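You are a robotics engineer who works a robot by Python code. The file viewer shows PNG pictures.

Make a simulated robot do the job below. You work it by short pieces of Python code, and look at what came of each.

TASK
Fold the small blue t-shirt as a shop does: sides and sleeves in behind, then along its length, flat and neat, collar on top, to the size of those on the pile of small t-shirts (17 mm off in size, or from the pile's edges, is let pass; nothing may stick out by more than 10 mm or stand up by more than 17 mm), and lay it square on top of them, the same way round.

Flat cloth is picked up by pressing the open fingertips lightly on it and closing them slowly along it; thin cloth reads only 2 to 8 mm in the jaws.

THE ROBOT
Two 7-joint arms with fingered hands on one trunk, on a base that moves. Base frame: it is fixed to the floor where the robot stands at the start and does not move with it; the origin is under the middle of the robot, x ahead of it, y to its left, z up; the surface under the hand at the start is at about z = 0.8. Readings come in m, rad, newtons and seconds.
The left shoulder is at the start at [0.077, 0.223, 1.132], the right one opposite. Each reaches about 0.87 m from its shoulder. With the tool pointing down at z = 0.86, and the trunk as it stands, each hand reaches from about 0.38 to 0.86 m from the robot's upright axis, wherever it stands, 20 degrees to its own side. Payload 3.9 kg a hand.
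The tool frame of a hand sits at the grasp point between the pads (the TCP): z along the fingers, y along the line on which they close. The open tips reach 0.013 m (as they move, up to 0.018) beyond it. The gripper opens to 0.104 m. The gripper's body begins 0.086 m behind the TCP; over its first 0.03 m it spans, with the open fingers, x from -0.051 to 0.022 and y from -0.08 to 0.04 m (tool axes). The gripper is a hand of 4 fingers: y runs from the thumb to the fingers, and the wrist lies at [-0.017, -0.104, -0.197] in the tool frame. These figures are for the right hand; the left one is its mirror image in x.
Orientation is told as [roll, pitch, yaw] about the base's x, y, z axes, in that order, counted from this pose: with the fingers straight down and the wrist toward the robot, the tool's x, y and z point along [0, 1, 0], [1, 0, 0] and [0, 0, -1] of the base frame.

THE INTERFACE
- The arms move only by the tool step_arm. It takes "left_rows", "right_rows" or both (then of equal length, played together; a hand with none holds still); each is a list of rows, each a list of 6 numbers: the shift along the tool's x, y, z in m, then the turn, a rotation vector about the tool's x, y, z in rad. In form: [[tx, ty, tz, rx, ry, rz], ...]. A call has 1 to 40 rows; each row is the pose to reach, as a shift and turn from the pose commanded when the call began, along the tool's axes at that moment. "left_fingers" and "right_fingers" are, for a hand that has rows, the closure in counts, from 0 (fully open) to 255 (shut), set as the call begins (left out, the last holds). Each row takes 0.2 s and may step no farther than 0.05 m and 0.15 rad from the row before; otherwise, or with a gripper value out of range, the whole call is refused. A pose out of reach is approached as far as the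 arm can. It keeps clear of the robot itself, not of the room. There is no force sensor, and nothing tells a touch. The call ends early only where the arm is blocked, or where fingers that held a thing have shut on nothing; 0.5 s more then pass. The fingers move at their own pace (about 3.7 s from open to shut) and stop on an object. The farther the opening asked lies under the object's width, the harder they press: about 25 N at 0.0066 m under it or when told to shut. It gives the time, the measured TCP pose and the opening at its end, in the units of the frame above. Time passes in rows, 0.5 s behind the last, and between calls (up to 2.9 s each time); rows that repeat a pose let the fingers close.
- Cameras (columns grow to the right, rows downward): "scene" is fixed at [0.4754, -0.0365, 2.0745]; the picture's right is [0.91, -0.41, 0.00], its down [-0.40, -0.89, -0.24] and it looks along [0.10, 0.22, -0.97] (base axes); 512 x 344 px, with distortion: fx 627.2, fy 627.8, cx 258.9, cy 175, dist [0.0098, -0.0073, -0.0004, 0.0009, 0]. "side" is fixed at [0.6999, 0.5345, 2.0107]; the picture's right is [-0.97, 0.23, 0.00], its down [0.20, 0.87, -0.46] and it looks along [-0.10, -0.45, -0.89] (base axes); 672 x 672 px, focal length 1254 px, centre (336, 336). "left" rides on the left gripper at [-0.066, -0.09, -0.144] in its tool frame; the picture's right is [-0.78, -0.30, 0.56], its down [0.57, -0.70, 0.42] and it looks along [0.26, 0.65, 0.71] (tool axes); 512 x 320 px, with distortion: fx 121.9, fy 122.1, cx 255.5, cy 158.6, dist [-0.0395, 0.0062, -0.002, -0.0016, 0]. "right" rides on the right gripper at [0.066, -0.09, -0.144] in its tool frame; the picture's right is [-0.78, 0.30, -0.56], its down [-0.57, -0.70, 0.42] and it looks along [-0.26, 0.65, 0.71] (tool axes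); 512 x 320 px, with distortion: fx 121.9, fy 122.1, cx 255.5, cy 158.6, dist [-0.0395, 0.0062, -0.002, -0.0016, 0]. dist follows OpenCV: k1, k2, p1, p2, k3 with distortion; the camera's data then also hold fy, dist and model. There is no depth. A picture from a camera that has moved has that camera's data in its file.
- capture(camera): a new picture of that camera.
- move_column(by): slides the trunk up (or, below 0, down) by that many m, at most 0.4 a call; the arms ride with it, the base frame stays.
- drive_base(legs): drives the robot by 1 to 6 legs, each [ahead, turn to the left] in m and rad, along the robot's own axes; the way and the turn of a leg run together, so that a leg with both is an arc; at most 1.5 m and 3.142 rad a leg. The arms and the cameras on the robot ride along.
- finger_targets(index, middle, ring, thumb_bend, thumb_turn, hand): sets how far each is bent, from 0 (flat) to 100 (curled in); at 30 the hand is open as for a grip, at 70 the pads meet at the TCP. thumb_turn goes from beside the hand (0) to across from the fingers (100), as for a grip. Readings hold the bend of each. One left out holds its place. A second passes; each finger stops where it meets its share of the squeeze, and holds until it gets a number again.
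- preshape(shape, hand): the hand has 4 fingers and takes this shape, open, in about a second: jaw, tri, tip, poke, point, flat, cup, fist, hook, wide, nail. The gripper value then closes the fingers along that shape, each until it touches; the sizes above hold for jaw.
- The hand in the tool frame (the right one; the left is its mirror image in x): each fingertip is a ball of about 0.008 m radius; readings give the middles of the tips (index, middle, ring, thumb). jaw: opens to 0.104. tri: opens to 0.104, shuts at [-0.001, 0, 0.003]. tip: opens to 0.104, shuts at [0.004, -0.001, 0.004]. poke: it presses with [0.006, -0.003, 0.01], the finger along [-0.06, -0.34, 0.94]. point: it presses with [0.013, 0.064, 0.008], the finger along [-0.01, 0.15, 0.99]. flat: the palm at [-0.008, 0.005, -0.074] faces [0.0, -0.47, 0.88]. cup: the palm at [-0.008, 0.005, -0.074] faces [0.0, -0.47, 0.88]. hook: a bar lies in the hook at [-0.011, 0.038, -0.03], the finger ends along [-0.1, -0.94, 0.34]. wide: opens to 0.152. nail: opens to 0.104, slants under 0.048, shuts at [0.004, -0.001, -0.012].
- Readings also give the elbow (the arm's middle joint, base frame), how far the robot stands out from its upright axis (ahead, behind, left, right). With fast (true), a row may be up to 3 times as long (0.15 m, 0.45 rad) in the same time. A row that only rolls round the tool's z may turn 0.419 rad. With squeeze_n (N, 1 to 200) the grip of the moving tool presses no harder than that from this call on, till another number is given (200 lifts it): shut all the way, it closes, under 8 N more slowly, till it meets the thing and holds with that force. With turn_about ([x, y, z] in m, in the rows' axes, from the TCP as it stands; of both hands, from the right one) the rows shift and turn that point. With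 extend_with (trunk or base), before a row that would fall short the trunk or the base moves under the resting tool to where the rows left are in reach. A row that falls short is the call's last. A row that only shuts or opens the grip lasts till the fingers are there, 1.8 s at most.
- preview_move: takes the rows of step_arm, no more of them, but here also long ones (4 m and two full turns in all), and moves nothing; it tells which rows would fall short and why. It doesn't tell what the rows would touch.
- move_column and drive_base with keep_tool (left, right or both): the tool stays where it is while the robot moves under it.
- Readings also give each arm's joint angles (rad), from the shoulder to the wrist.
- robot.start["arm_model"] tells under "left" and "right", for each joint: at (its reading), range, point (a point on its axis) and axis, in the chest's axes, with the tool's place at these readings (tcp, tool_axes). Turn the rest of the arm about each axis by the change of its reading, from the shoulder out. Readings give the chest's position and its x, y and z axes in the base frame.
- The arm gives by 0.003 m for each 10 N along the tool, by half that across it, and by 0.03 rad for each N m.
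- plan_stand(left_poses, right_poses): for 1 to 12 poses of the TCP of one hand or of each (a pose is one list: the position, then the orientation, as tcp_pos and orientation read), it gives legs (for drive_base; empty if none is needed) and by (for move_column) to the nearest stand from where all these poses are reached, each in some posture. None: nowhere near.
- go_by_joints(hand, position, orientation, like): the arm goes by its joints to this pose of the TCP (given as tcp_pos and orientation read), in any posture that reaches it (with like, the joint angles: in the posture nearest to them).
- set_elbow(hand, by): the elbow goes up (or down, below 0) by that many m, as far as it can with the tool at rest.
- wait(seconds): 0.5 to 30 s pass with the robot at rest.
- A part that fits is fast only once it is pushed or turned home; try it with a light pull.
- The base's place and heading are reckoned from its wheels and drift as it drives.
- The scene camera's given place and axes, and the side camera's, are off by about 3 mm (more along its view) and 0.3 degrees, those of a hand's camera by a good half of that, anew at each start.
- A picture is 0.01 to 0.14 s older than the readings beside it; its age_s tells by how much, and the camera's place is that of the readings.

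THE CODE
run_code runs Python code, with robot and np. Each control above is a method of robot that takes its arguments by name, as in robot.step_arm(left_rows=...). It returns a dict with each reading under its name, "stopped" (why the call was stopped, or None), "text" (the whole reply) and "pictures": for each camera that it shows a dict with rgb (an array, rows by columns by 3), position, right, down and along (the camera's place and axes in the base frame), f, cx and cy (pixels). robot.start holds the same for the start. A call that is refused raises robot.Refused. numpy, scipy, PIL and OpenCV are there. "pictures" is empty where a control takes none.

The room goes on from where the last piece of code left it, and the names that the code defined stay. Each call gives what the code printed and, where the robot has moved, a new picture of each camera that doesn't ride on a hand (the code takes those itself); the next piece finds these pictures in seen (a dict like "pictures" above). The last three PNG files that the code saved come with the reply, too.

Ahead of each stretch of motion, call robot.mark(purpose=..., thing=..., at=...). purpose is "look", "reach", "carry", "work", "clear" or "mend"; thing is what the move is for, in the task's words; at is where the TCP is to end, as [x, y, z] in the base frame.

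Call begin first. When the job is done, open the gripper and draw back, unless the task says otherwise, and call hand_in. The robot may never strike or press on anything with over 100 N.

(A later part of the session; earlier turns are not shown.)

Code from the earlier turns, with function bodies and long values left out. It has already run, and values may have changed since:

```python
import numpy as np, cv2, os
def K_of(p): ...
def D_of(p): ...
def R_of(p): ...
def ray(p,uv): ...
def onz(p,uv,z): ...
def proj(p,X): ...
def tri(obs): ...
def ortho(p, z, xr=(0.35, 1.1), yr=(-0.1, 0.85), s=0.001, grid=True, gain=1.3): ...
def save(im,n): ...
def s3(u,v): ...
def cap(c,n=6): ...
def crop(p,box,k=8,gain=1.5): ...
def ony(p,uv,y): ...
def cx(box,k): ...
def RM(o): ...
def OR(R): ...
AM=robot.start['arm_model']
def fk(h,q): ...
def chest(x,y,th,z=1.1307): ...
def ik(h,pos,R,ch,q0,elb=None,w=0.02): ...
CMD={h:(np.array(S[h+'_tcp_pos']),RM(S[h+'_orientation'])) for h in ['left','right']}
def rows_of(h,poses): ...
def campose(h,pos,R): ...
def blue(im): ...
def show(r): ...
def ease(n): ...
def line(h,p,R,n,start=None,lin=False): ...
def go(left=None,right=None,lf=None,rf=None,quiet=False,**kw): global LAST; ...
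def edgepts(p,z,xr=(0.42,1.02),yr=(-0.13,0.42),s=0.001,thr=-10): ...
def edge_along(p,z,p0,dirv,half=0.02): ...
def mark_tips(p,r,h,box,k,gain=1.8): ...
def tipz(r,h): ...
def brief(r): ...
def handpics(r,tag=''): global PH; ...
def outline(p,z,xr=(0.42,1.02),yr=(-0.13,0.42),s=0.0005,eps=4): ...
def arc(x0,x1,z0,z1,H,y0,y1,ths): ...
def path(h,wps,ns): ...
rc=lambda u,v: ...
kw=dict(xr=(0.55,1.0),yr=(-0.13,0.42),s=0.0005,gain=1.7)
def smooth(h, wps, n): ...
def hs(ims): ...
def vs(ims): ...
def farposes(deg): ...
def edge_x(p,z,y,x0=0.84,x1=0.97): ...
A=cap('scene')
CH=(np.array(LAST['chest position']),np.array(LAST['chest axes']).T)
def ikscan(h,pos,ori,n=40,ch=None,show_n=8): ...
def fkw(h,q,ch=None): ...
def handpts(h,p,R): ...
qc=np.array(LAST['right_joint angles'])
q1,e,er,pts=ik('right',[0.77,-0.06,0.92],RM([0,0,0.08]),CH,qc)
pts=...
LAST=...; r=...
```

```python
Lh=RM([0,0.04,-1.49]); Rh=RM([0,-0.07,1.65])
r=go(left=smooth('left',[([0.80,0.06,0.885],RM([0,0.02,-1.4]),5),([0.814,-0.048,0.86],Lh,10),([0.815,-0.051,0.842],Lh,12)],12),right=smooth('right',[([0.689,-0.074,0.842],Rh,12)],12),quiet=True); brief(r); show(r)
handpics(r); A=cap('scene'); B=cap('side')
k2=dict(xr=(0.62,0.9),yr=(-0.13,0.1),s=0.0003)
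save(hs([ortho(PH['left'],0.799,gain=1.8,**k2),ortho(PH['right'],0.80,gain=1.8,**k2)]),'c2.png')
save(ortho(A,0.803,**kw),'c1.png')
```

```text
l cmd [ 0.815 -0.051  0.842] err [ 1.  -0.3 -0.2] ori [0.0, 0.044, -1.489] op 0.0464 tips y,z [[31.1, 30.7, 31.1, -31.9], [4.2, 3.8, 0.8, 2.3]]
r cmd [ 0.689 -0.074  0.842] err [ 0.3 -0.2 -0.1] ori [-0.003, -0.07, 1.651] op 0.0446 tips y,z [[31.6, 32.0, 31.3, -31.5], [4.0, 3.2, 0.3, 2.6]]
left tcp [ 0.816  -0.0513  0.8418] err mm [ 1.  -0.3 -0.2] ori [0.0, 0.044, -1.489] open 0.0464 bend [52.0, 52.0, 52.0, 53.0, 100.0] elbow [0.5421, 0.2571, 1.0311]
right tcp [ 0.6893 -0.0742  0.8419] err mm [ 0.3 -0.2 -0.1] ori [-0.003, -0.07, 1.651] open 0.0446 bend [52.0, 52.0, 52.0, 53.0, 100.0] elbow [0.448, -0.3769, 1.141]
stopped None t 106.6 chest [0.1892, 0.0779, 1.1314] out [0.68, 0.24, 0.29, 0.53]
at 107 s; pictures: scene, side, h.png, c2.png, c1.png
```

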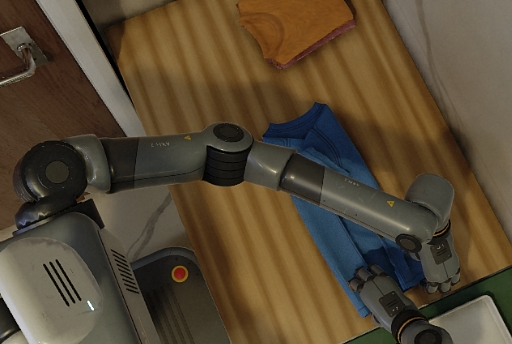

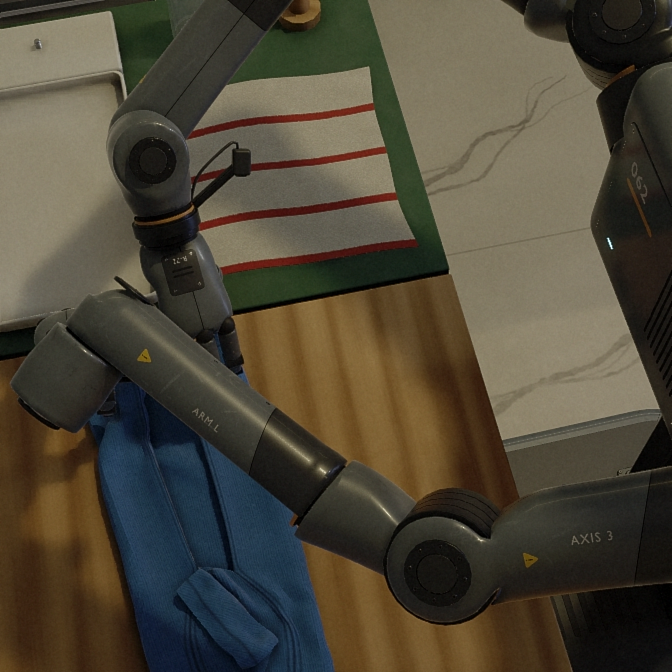

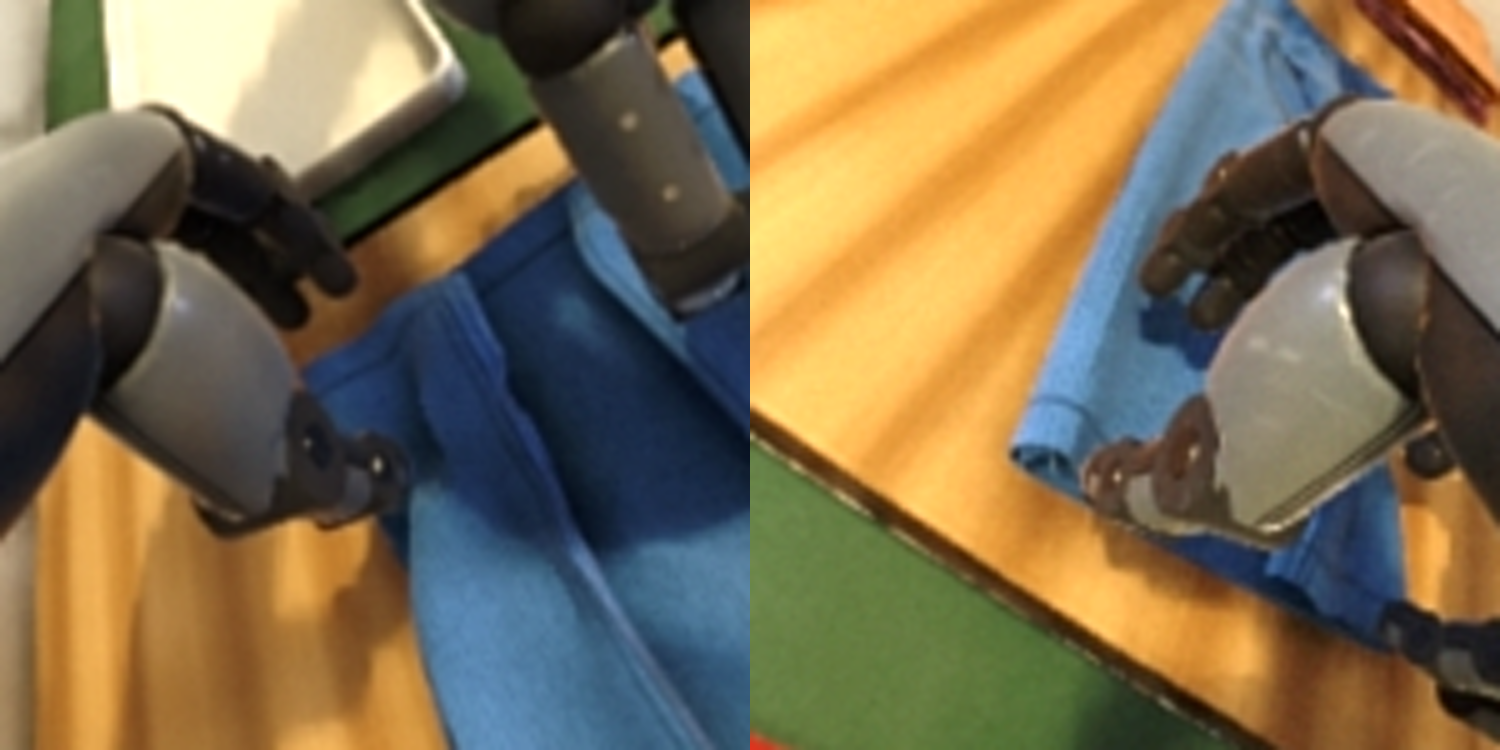

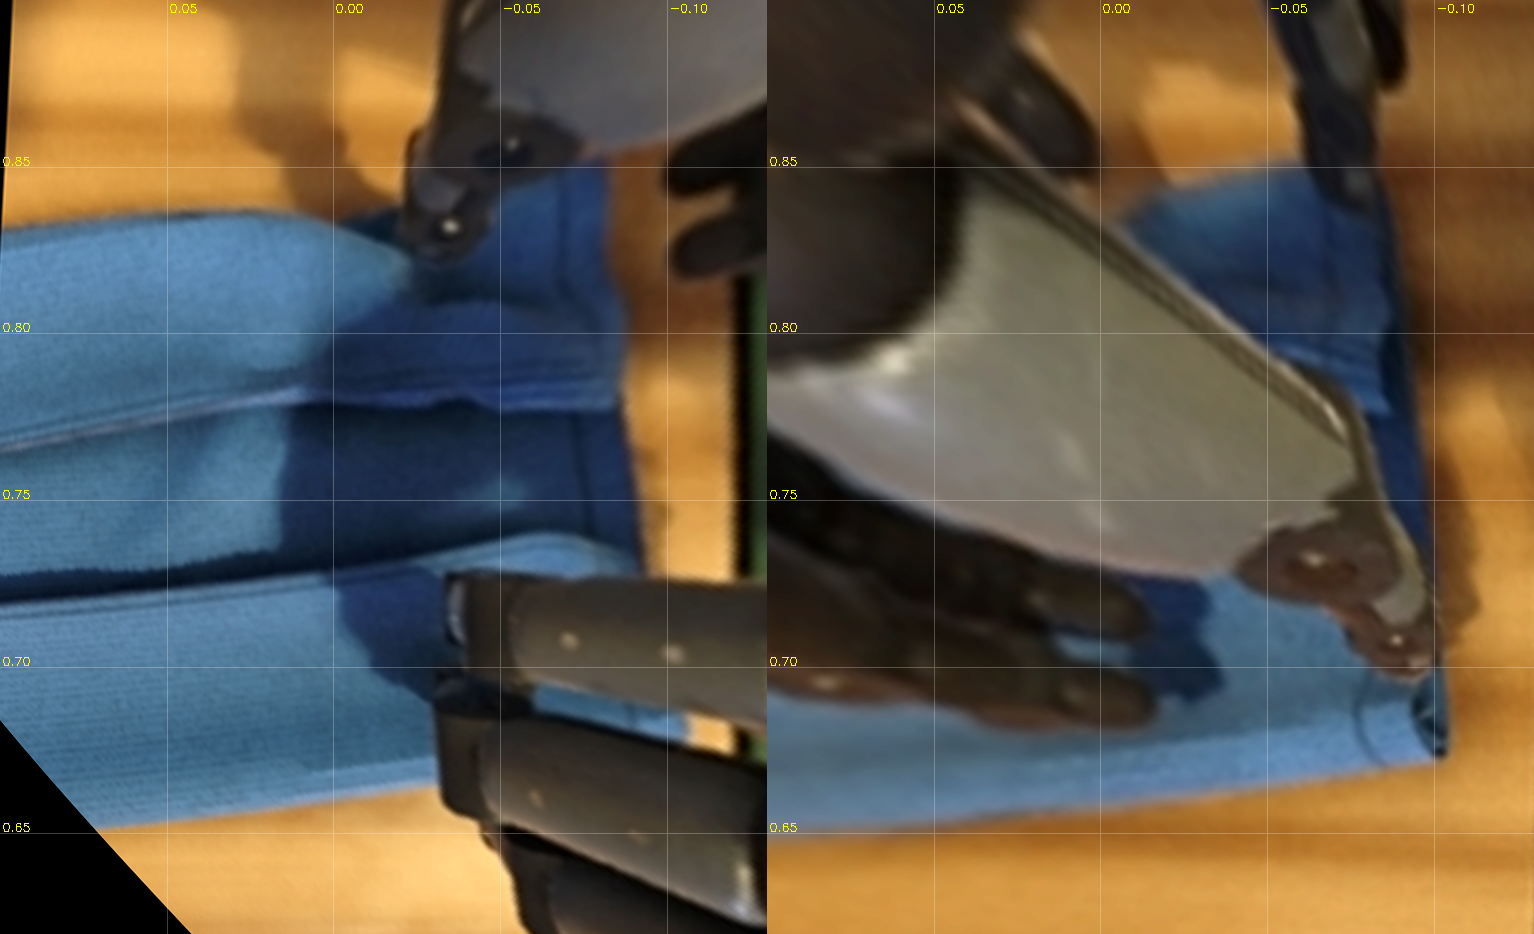

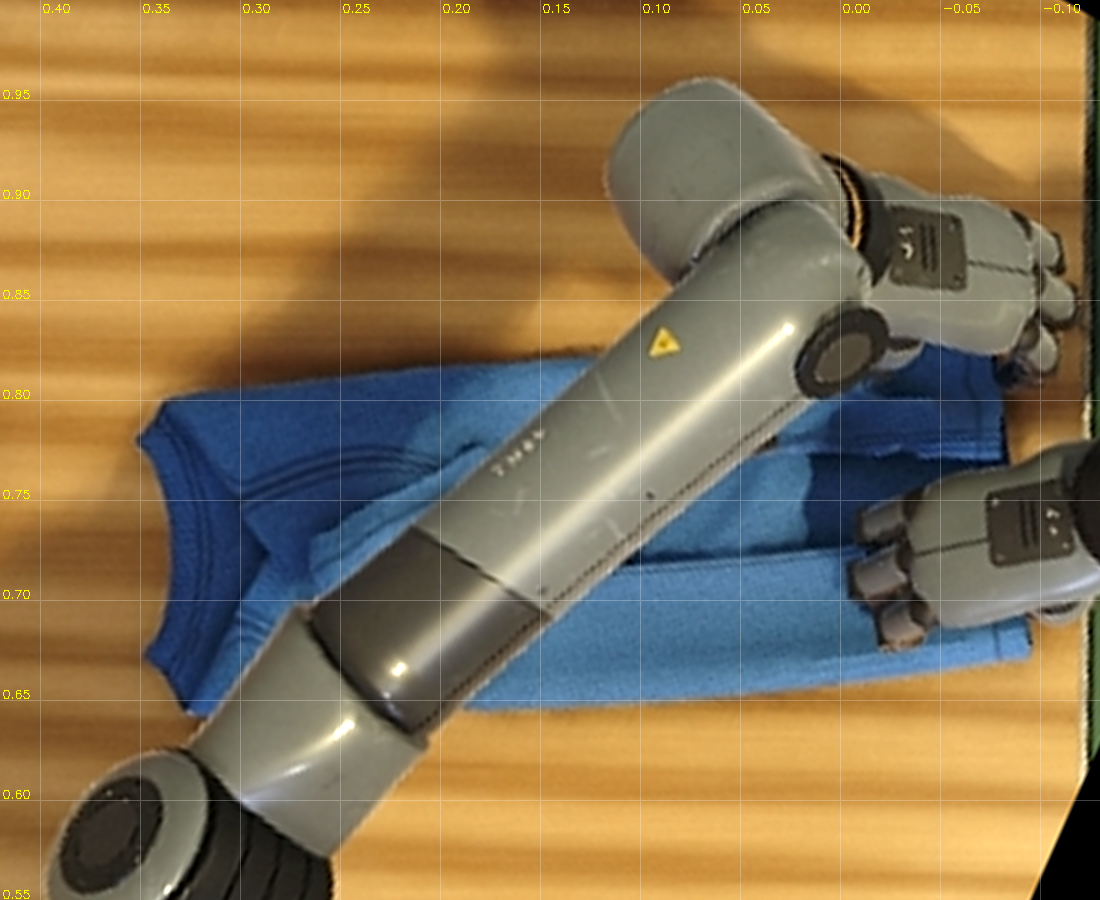

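```python
r=go(left=line('left',[0.815,-0.059,0.8105],Lh,6),right=line('right',[0.690,-0.079,0.8105],Rh,6),quiet=True); brief(r)
handpics(r,'0')
```

```text
l cmd [ 0.815  -0.059   0.8105] err [-0.2  0.2  0.6] ori [0.002, 0.044, -1.489] op 0.0464 tips y,z [[31.1, 30.7, 31.1, -31.9], [4.2, 3.8, 0.8, 2.3]]
r cmd [ 0.69   -0.079   0.8105] err [-0.1  0.2  2.7] ori [-0.004, -0.068, 1.651] op 0.0464 tips y,z [[31.6, 32.0, 31.3, -31.5], [4.0, 3.2, 0.3, 2.6]]
at 108 s; pictures: scene, side, h0.png
```

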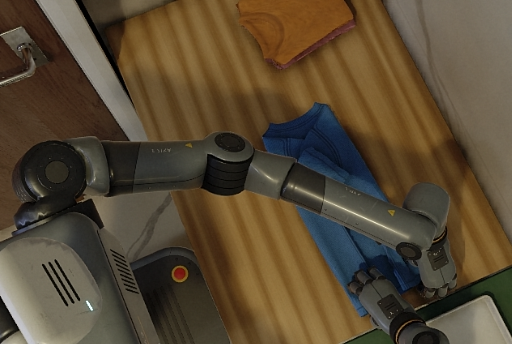

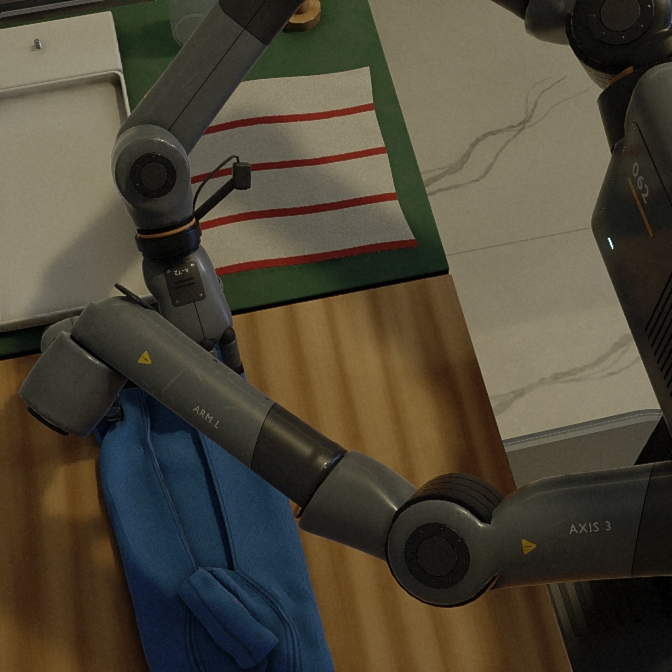

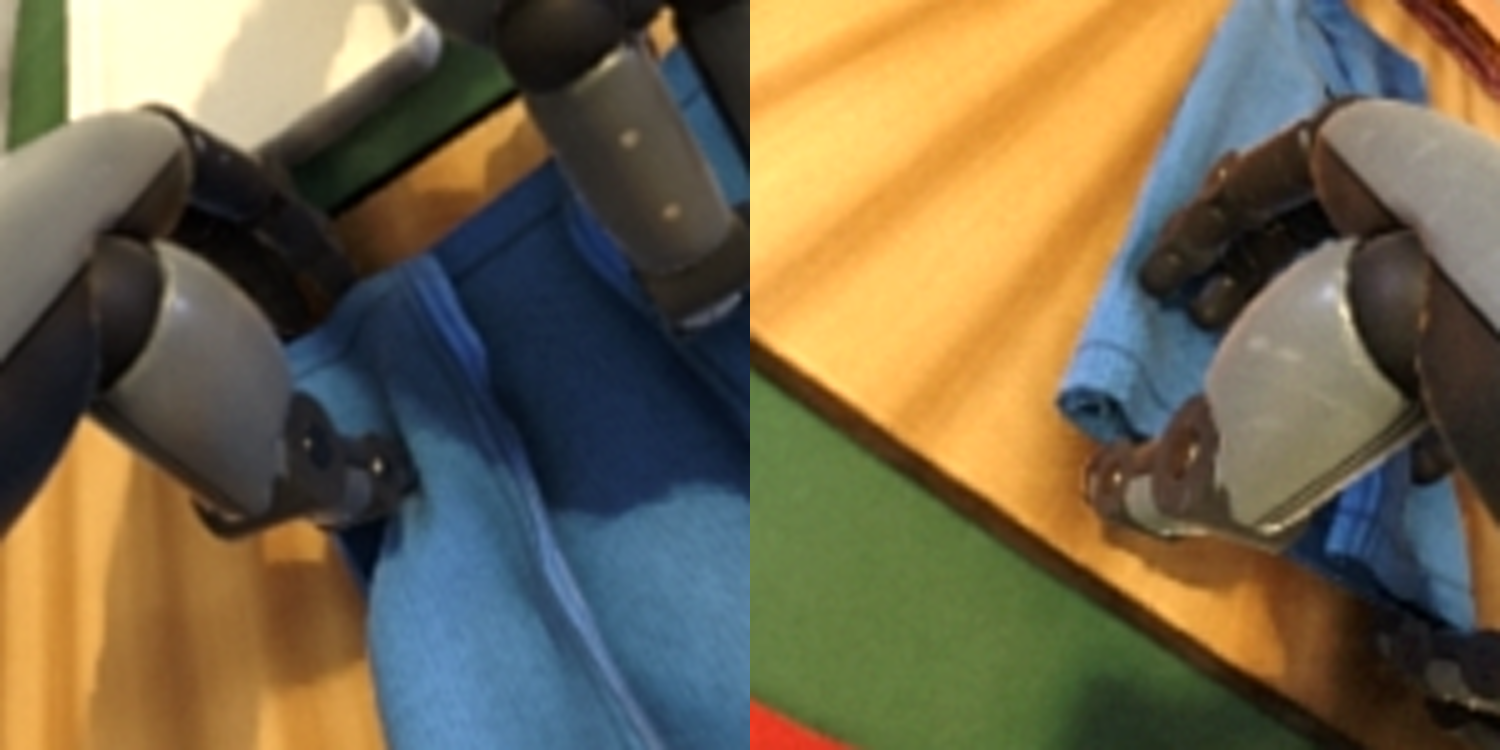

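```python
Lh2=RM([0,0.03,-1.49])
r=go(left=[(np.array([0.815,-0.059,0.8092]),Lh2)]*8,right=[(np.array([0.690,-0.079,0.8108]),Rh)]*8,lf=255,rf=255,quiet=True); brief(r)
handpics(r,'0'); A=cap('scene'); save(ortho(A,0.803,**kw),'c1.png')
print(outline(A,0.803,xr=(0.6,0.9),yr=(0.2,0.42)))
robot.mark(purpose='work',thing='small blue t-shirt, hem over to the shoulders',at=[0.79,0.29,0.835])
r=go(left=line('left',[0.8147,-0.055,0.845],Lh2,4),right=line('right',[0.6897,-0.075,0.846],Rh,4),quiet=True); brief(r)
handpics(r,'1')
```

```text
l cmd [ 0.815  -0.059   0.8092] err [-0.2 -0.9  2.8] ori [0.002, 0.031, -1.49] op 0.0 tips y,z [[3.0, 4.5, 0.0, -14.3], [4.2, 3.6, 0.7, 3.4]]
r cmd [ 0.69   -0.079   0.8108] err [0.1 1.3 3.5] ori [-0.006, -0.072, 1.651] op 0.0 tips y,z [[5.0, 6.5, 2.1, -14.0], [4.2, 3.5, 1.2, 3.9]]
[(0.8105, 0.2005), (0.792, 0.317), (0.788, 0.3245), (0.769, 0.3345), (0.76, 0.3275), (0.74, 0.32), (0.7145, 0.316), (0.682, 0.3185), (0.663, 0.327), (0.6535, 0.3165), (0.6355, 0.3045), (0.6345, 0.2985), (0.6375, 0.294), (0.6875, 0.257), (0.689, 0.2485), (0.698, 0.235), (0.7275, 0.2005)]
l cmd [ 0.8147 -0.055   0.845 ] err [ 0.4 -0.5  0.1] ori [0.0, 0.031, -1.489] op 0.0 tips y,z [[4.6, 4.7, 0.0, -11.7], [4.7, 5.0, 0.7, 2.8]]
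r cmd [ 0.6897 -0.075   0.846 ] err [ 0.7 -0.4  0. ] ori [-0.004, -0.07, 1.651] op 0.0 tips y,z [[3.9, 5.9, 2.1, -13.2], [3.4, 4.1, 1.2, 4.1]]
at 112 s; pictures: scene, side, h0.png, c1.png, h1.png
```

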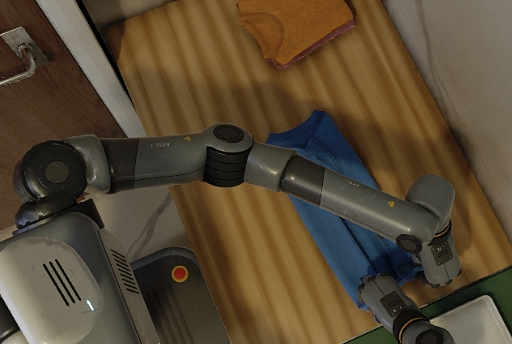

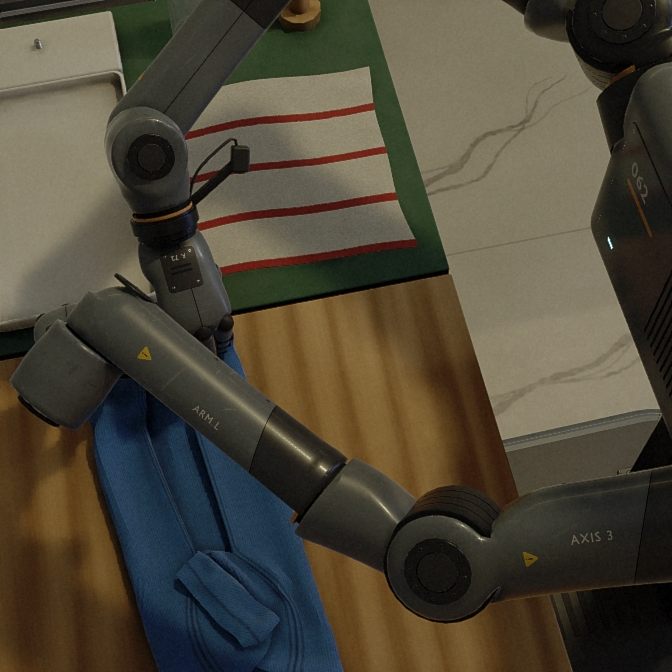

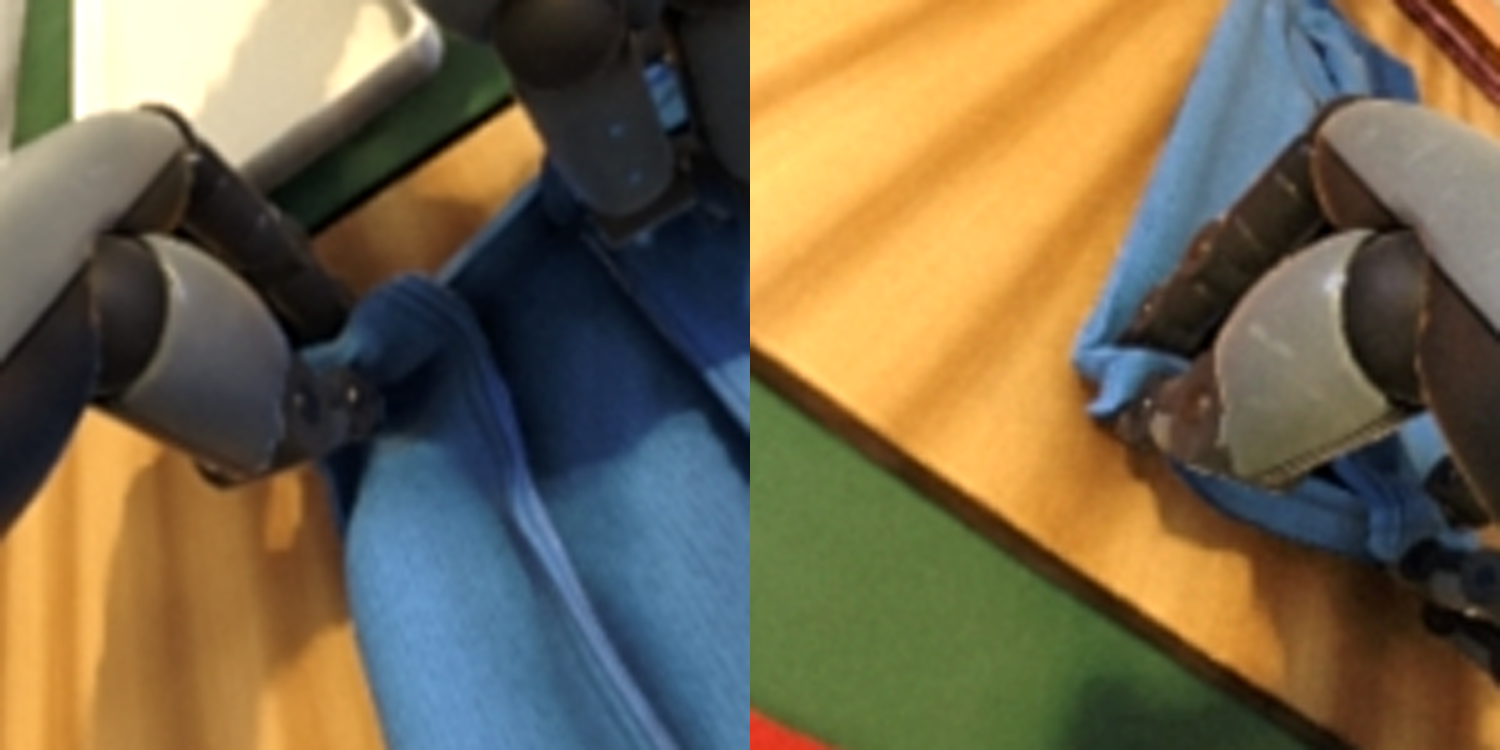

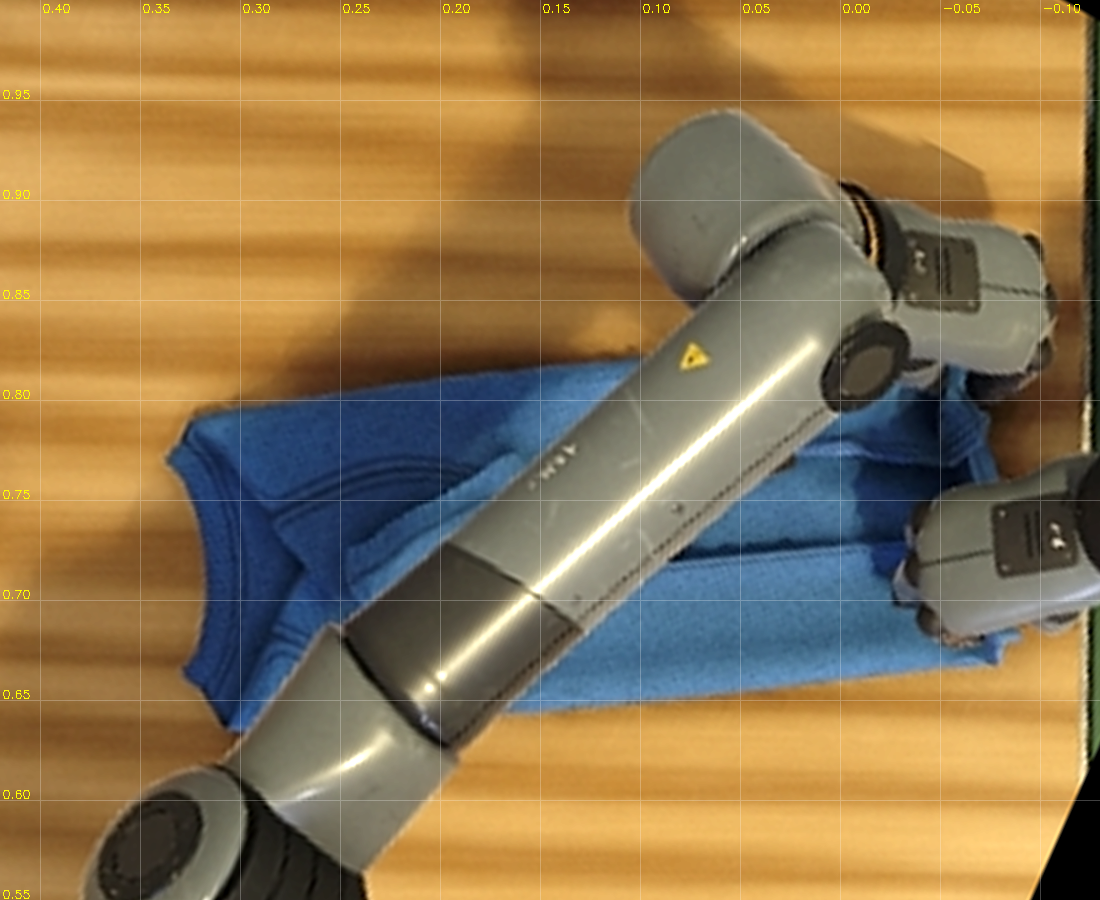

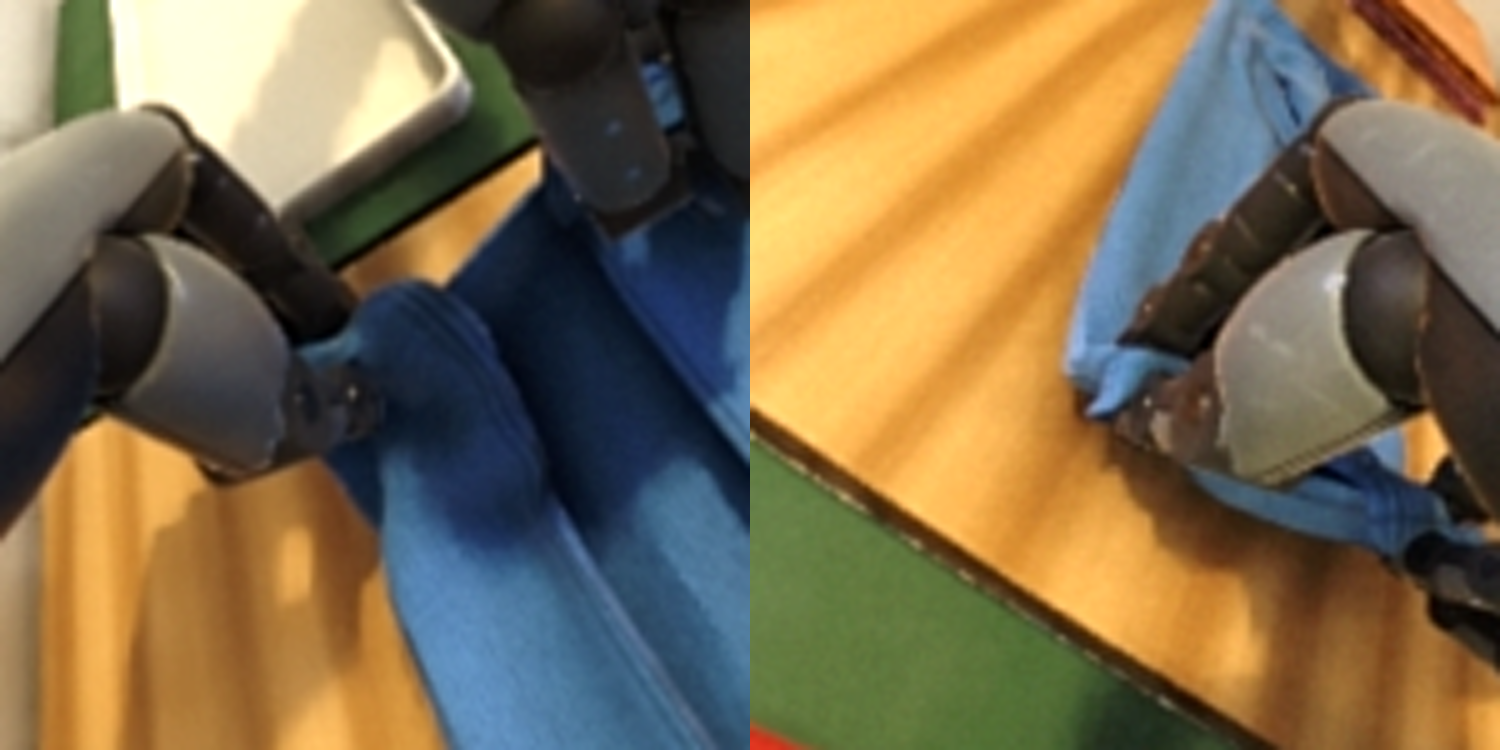

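```python
def hemarc(p0,p1,H,deg):
    p0=np.array(p0);p1=np.array(p1);out=[]
    for t in np.radians(deg):
        s=(1-np.cos(t))/2; p=p0+(p1-p0)*s; p[2]=p0[2]+(p1[2]-p0[2])*t/np.pi+H*np.sin(t); out.append(p)
    return out
deg=np.r_[np.linspace(21,150,16),156,160]
sk=np.clip((deg-50)/110,0,1)
l=[(p,RM([0,0.03-0.33*k,-1.49])) for p,k in zip(hemarc([0.815,-0.059,0.812],[0.775,0.2735,0.836],0.132,deg),sk)]
rr=[(p,RM([0,-0.07+0.37*k,1.65])) for p,k in zip(hemarc([0.690,-0.079,0.813],[0.649,0.264,0.836],0.132,deg),sk)]
pv=robot.preview_move(left_rows=rows_of('left',l),right_rows=rows_of('right',rr)); print(pv['text'][:600])
if 'every row is in reach' in pv['text']:
    r=go(left=l,right=rr,quiet=True); brief(r); show(r)
    handpics(r); A=cap('scene'); B=cap('side')
    save(ortho(A,0.803,**kw),'c1.png')
    save(vs([crop(PH['left'],(150,60,512,320),3,1.8),crop(PH['right'],(0,60,362,320),3,1.8)]),'c3.png')
```

```text
every row is in reach
left fingertips at the last pose, as now bent (base frame): [[0.77, 0.256, 0.875], [0.788, 0.259, 0.875], [0.805, 0.265, 0.878], [0.777, 0.274, 0.872]]
right fingertips at the last pose, as now bent (base frame): [[0.643, 0.256, 0.874], [0.661, 0.259, 0.873], [0.68, 0.258, 0.877], [0.653, 0.24, 0.879]]
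l cmd [0.7762 0.2635 0.8785] err [-0.1  0.2 -0.7] ori [0.002, -0.299, -1.494] op 0.0 tips y,z [[4.6, 4.4, 0.0, -11.7], [4.7, 5.4, 0.7, 2.8]]
r cmd [0.6502 0.2537 0.8786] err [ 0.4 -0.2 -0.3] ori [0.002, 0.297, 1.653] op 0.0 tips y,z [[2.8, 5.9, 2.1, -13.2], [4.2, 4.1, 1.2, 4.1]]
left tcp [0.7761 0.2637 0.8778] err mm [-0.1  0.2 -0.7] ori [0.002, -0.299, -1.494] open 0.0 bend [69.0, 70.0, 72.0, 68.0, 100.0] elbow [0.4371, 0.468, 0.9678]
right tcp [0.6506 0.2535 0.8783] err mm [ 0.4 -0.2 -0.3] ori [0.002, 0.297, 1.653] open 0.0 bend [70.0, 70.0, 71.0, 70.0, 100.0] elbow [0.5661, -0.101, 1.19]
stopped None t 116.2 chest [0.1893, 0.0784, 1.132] out [0.64, 0.24, 0.46, 0.29]
at 118 s; pictures: scene, side, h.png, c1.png, c3.png
```

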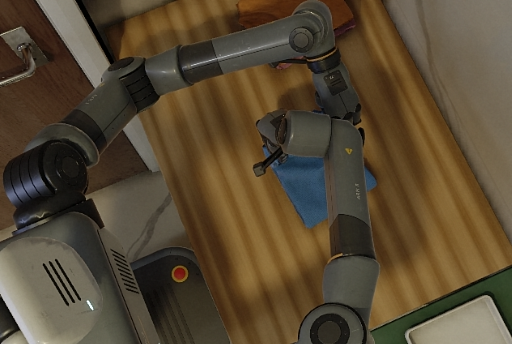

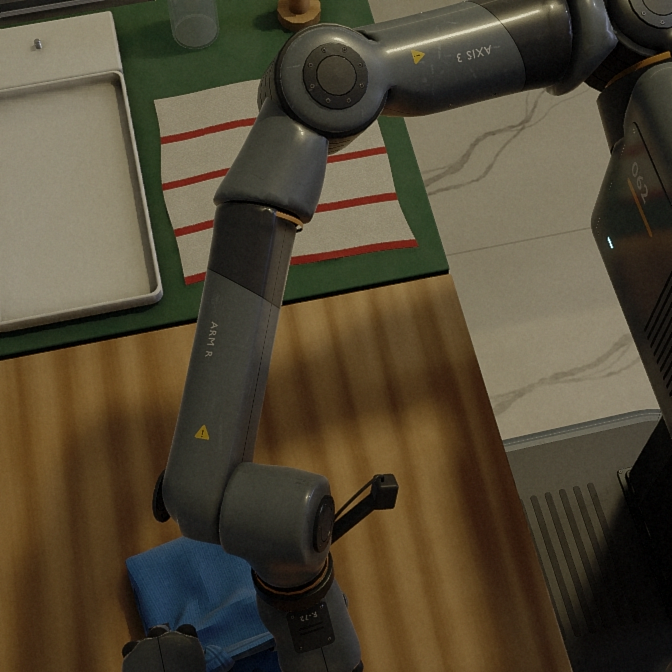

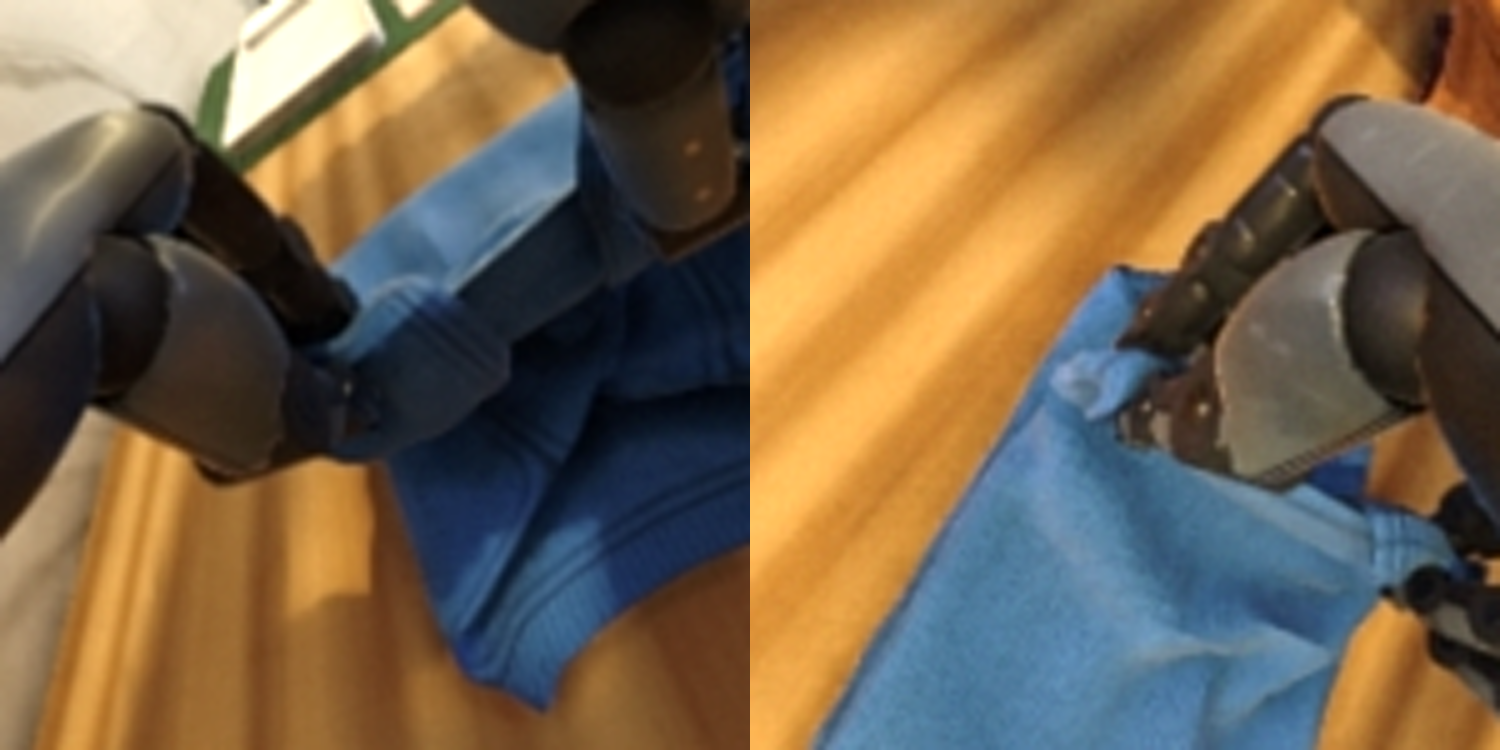

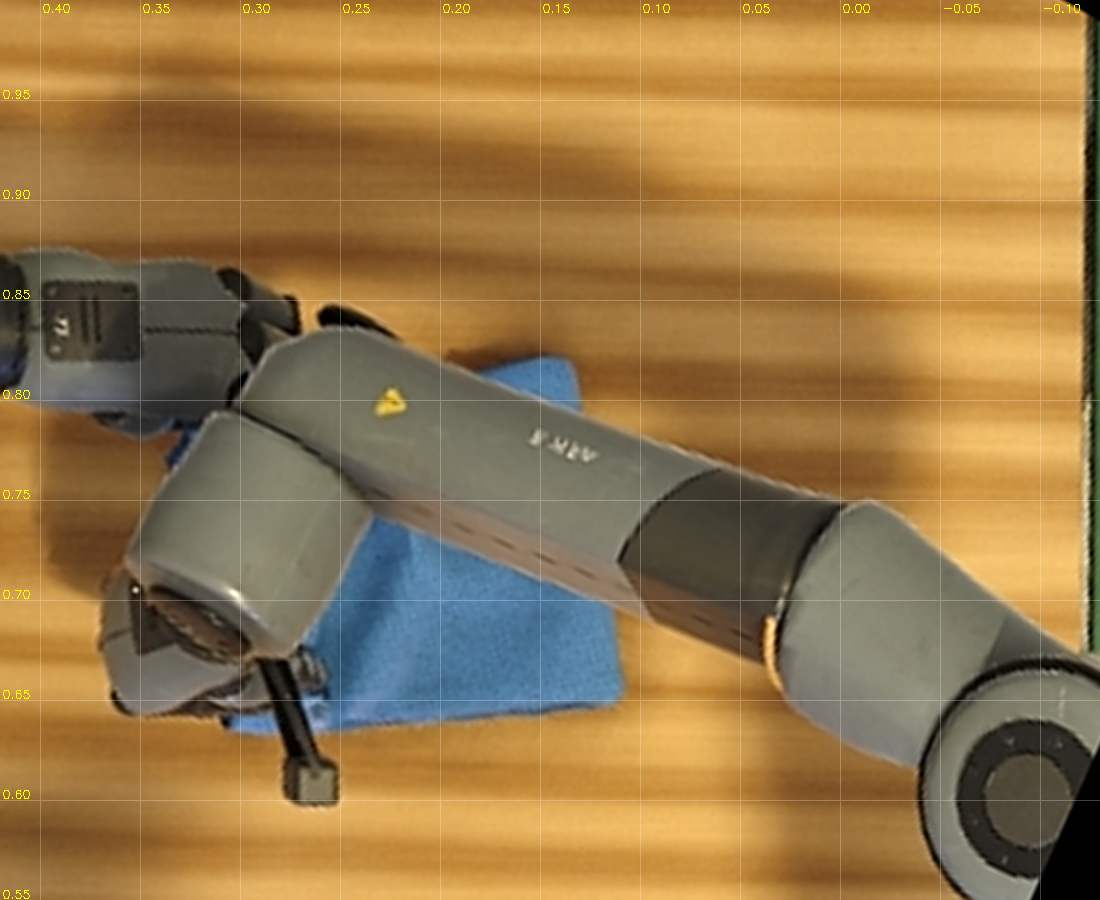

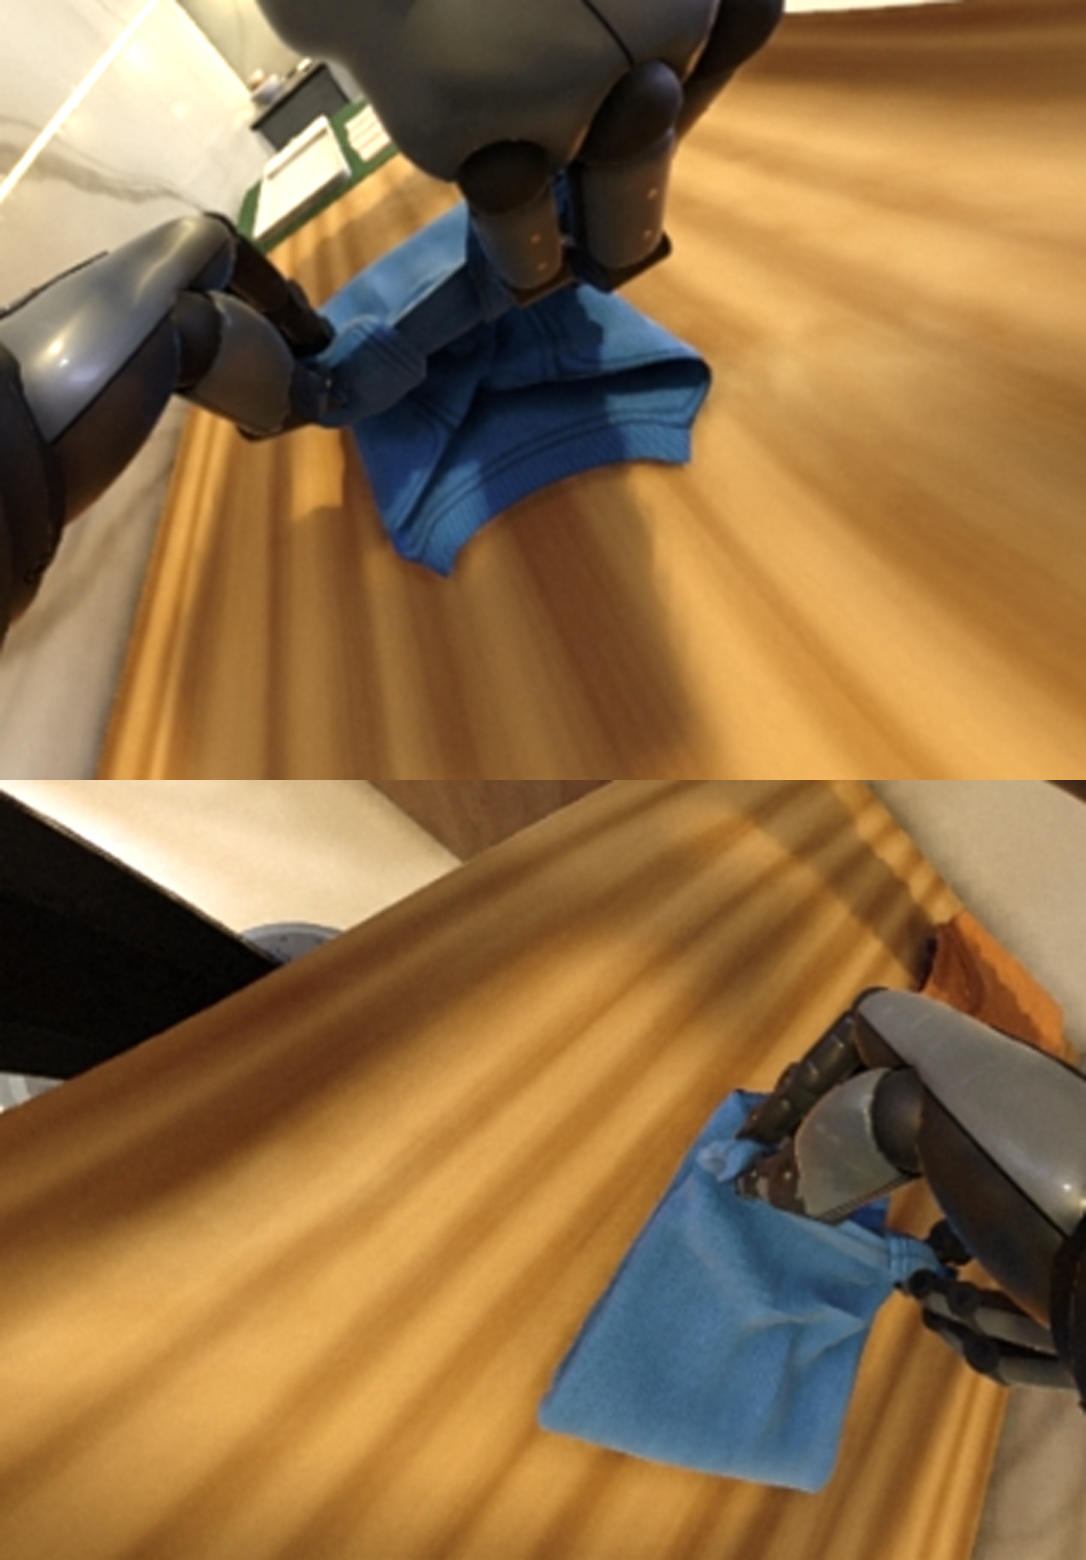

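```python
robot.mark(purpose='mend',thing='small blue t-shirt, slanted lengthwise fold',at=[0.79,0.145,0.935])
r=go(left=smooth('left',[([0.782,0.205,0.912],RM([0,-0.2,-1.49]),4),([0.789,0.142,0.933],RM([0,-0.1,-1.49]),9)],9),
     right=smooth('right',[([0.655,0.198,0.925],RM([0,0.2,1.65]),4),([0.662,0.135,0.953],RM([0,0.1,1.65]),9)],9),quiet=True); brief(r)
handpics(r); A=cap('scene'); B=cap('side')
save(hs([ortho(A,0.808,xr=(0.58,0.9),yr=(0.0,0.38),s=0.0004,gain=1.7),ortho(PH['right'],0.808,xr=(0.58,0.9),yr=(0.0,0.38),s=0.0004,gain=1.7)]),'c1.png')
save(vs([crop(PH['left'],(150,60,512,320),3,1.8),crop(PH['right'],(0,60,362,320),3,1.8)]),'c3.png')
```

```text
l cmd [0.789 0.142 0.933] err [0.1 0.2 0.1] ori [0.0, -0.103, -1.487] op 0.0 tips y,z [[4.6, 4.4, 0.0, -11.7], [4.7, 5.4, 0.7, 2.8]]
r cmd [0.662 0.135 0.953] err [ 0.6  0.4 -0.5] ori [0.002, 0.105, 1.655] op 0.0 tips y,z [[2.8, 5.9, 2.7, -13.2], [4.2, 4.1, 1.2, 4.1]]
at 120 s; pictures: scene, side, h.png, c1.png, c3.png
```

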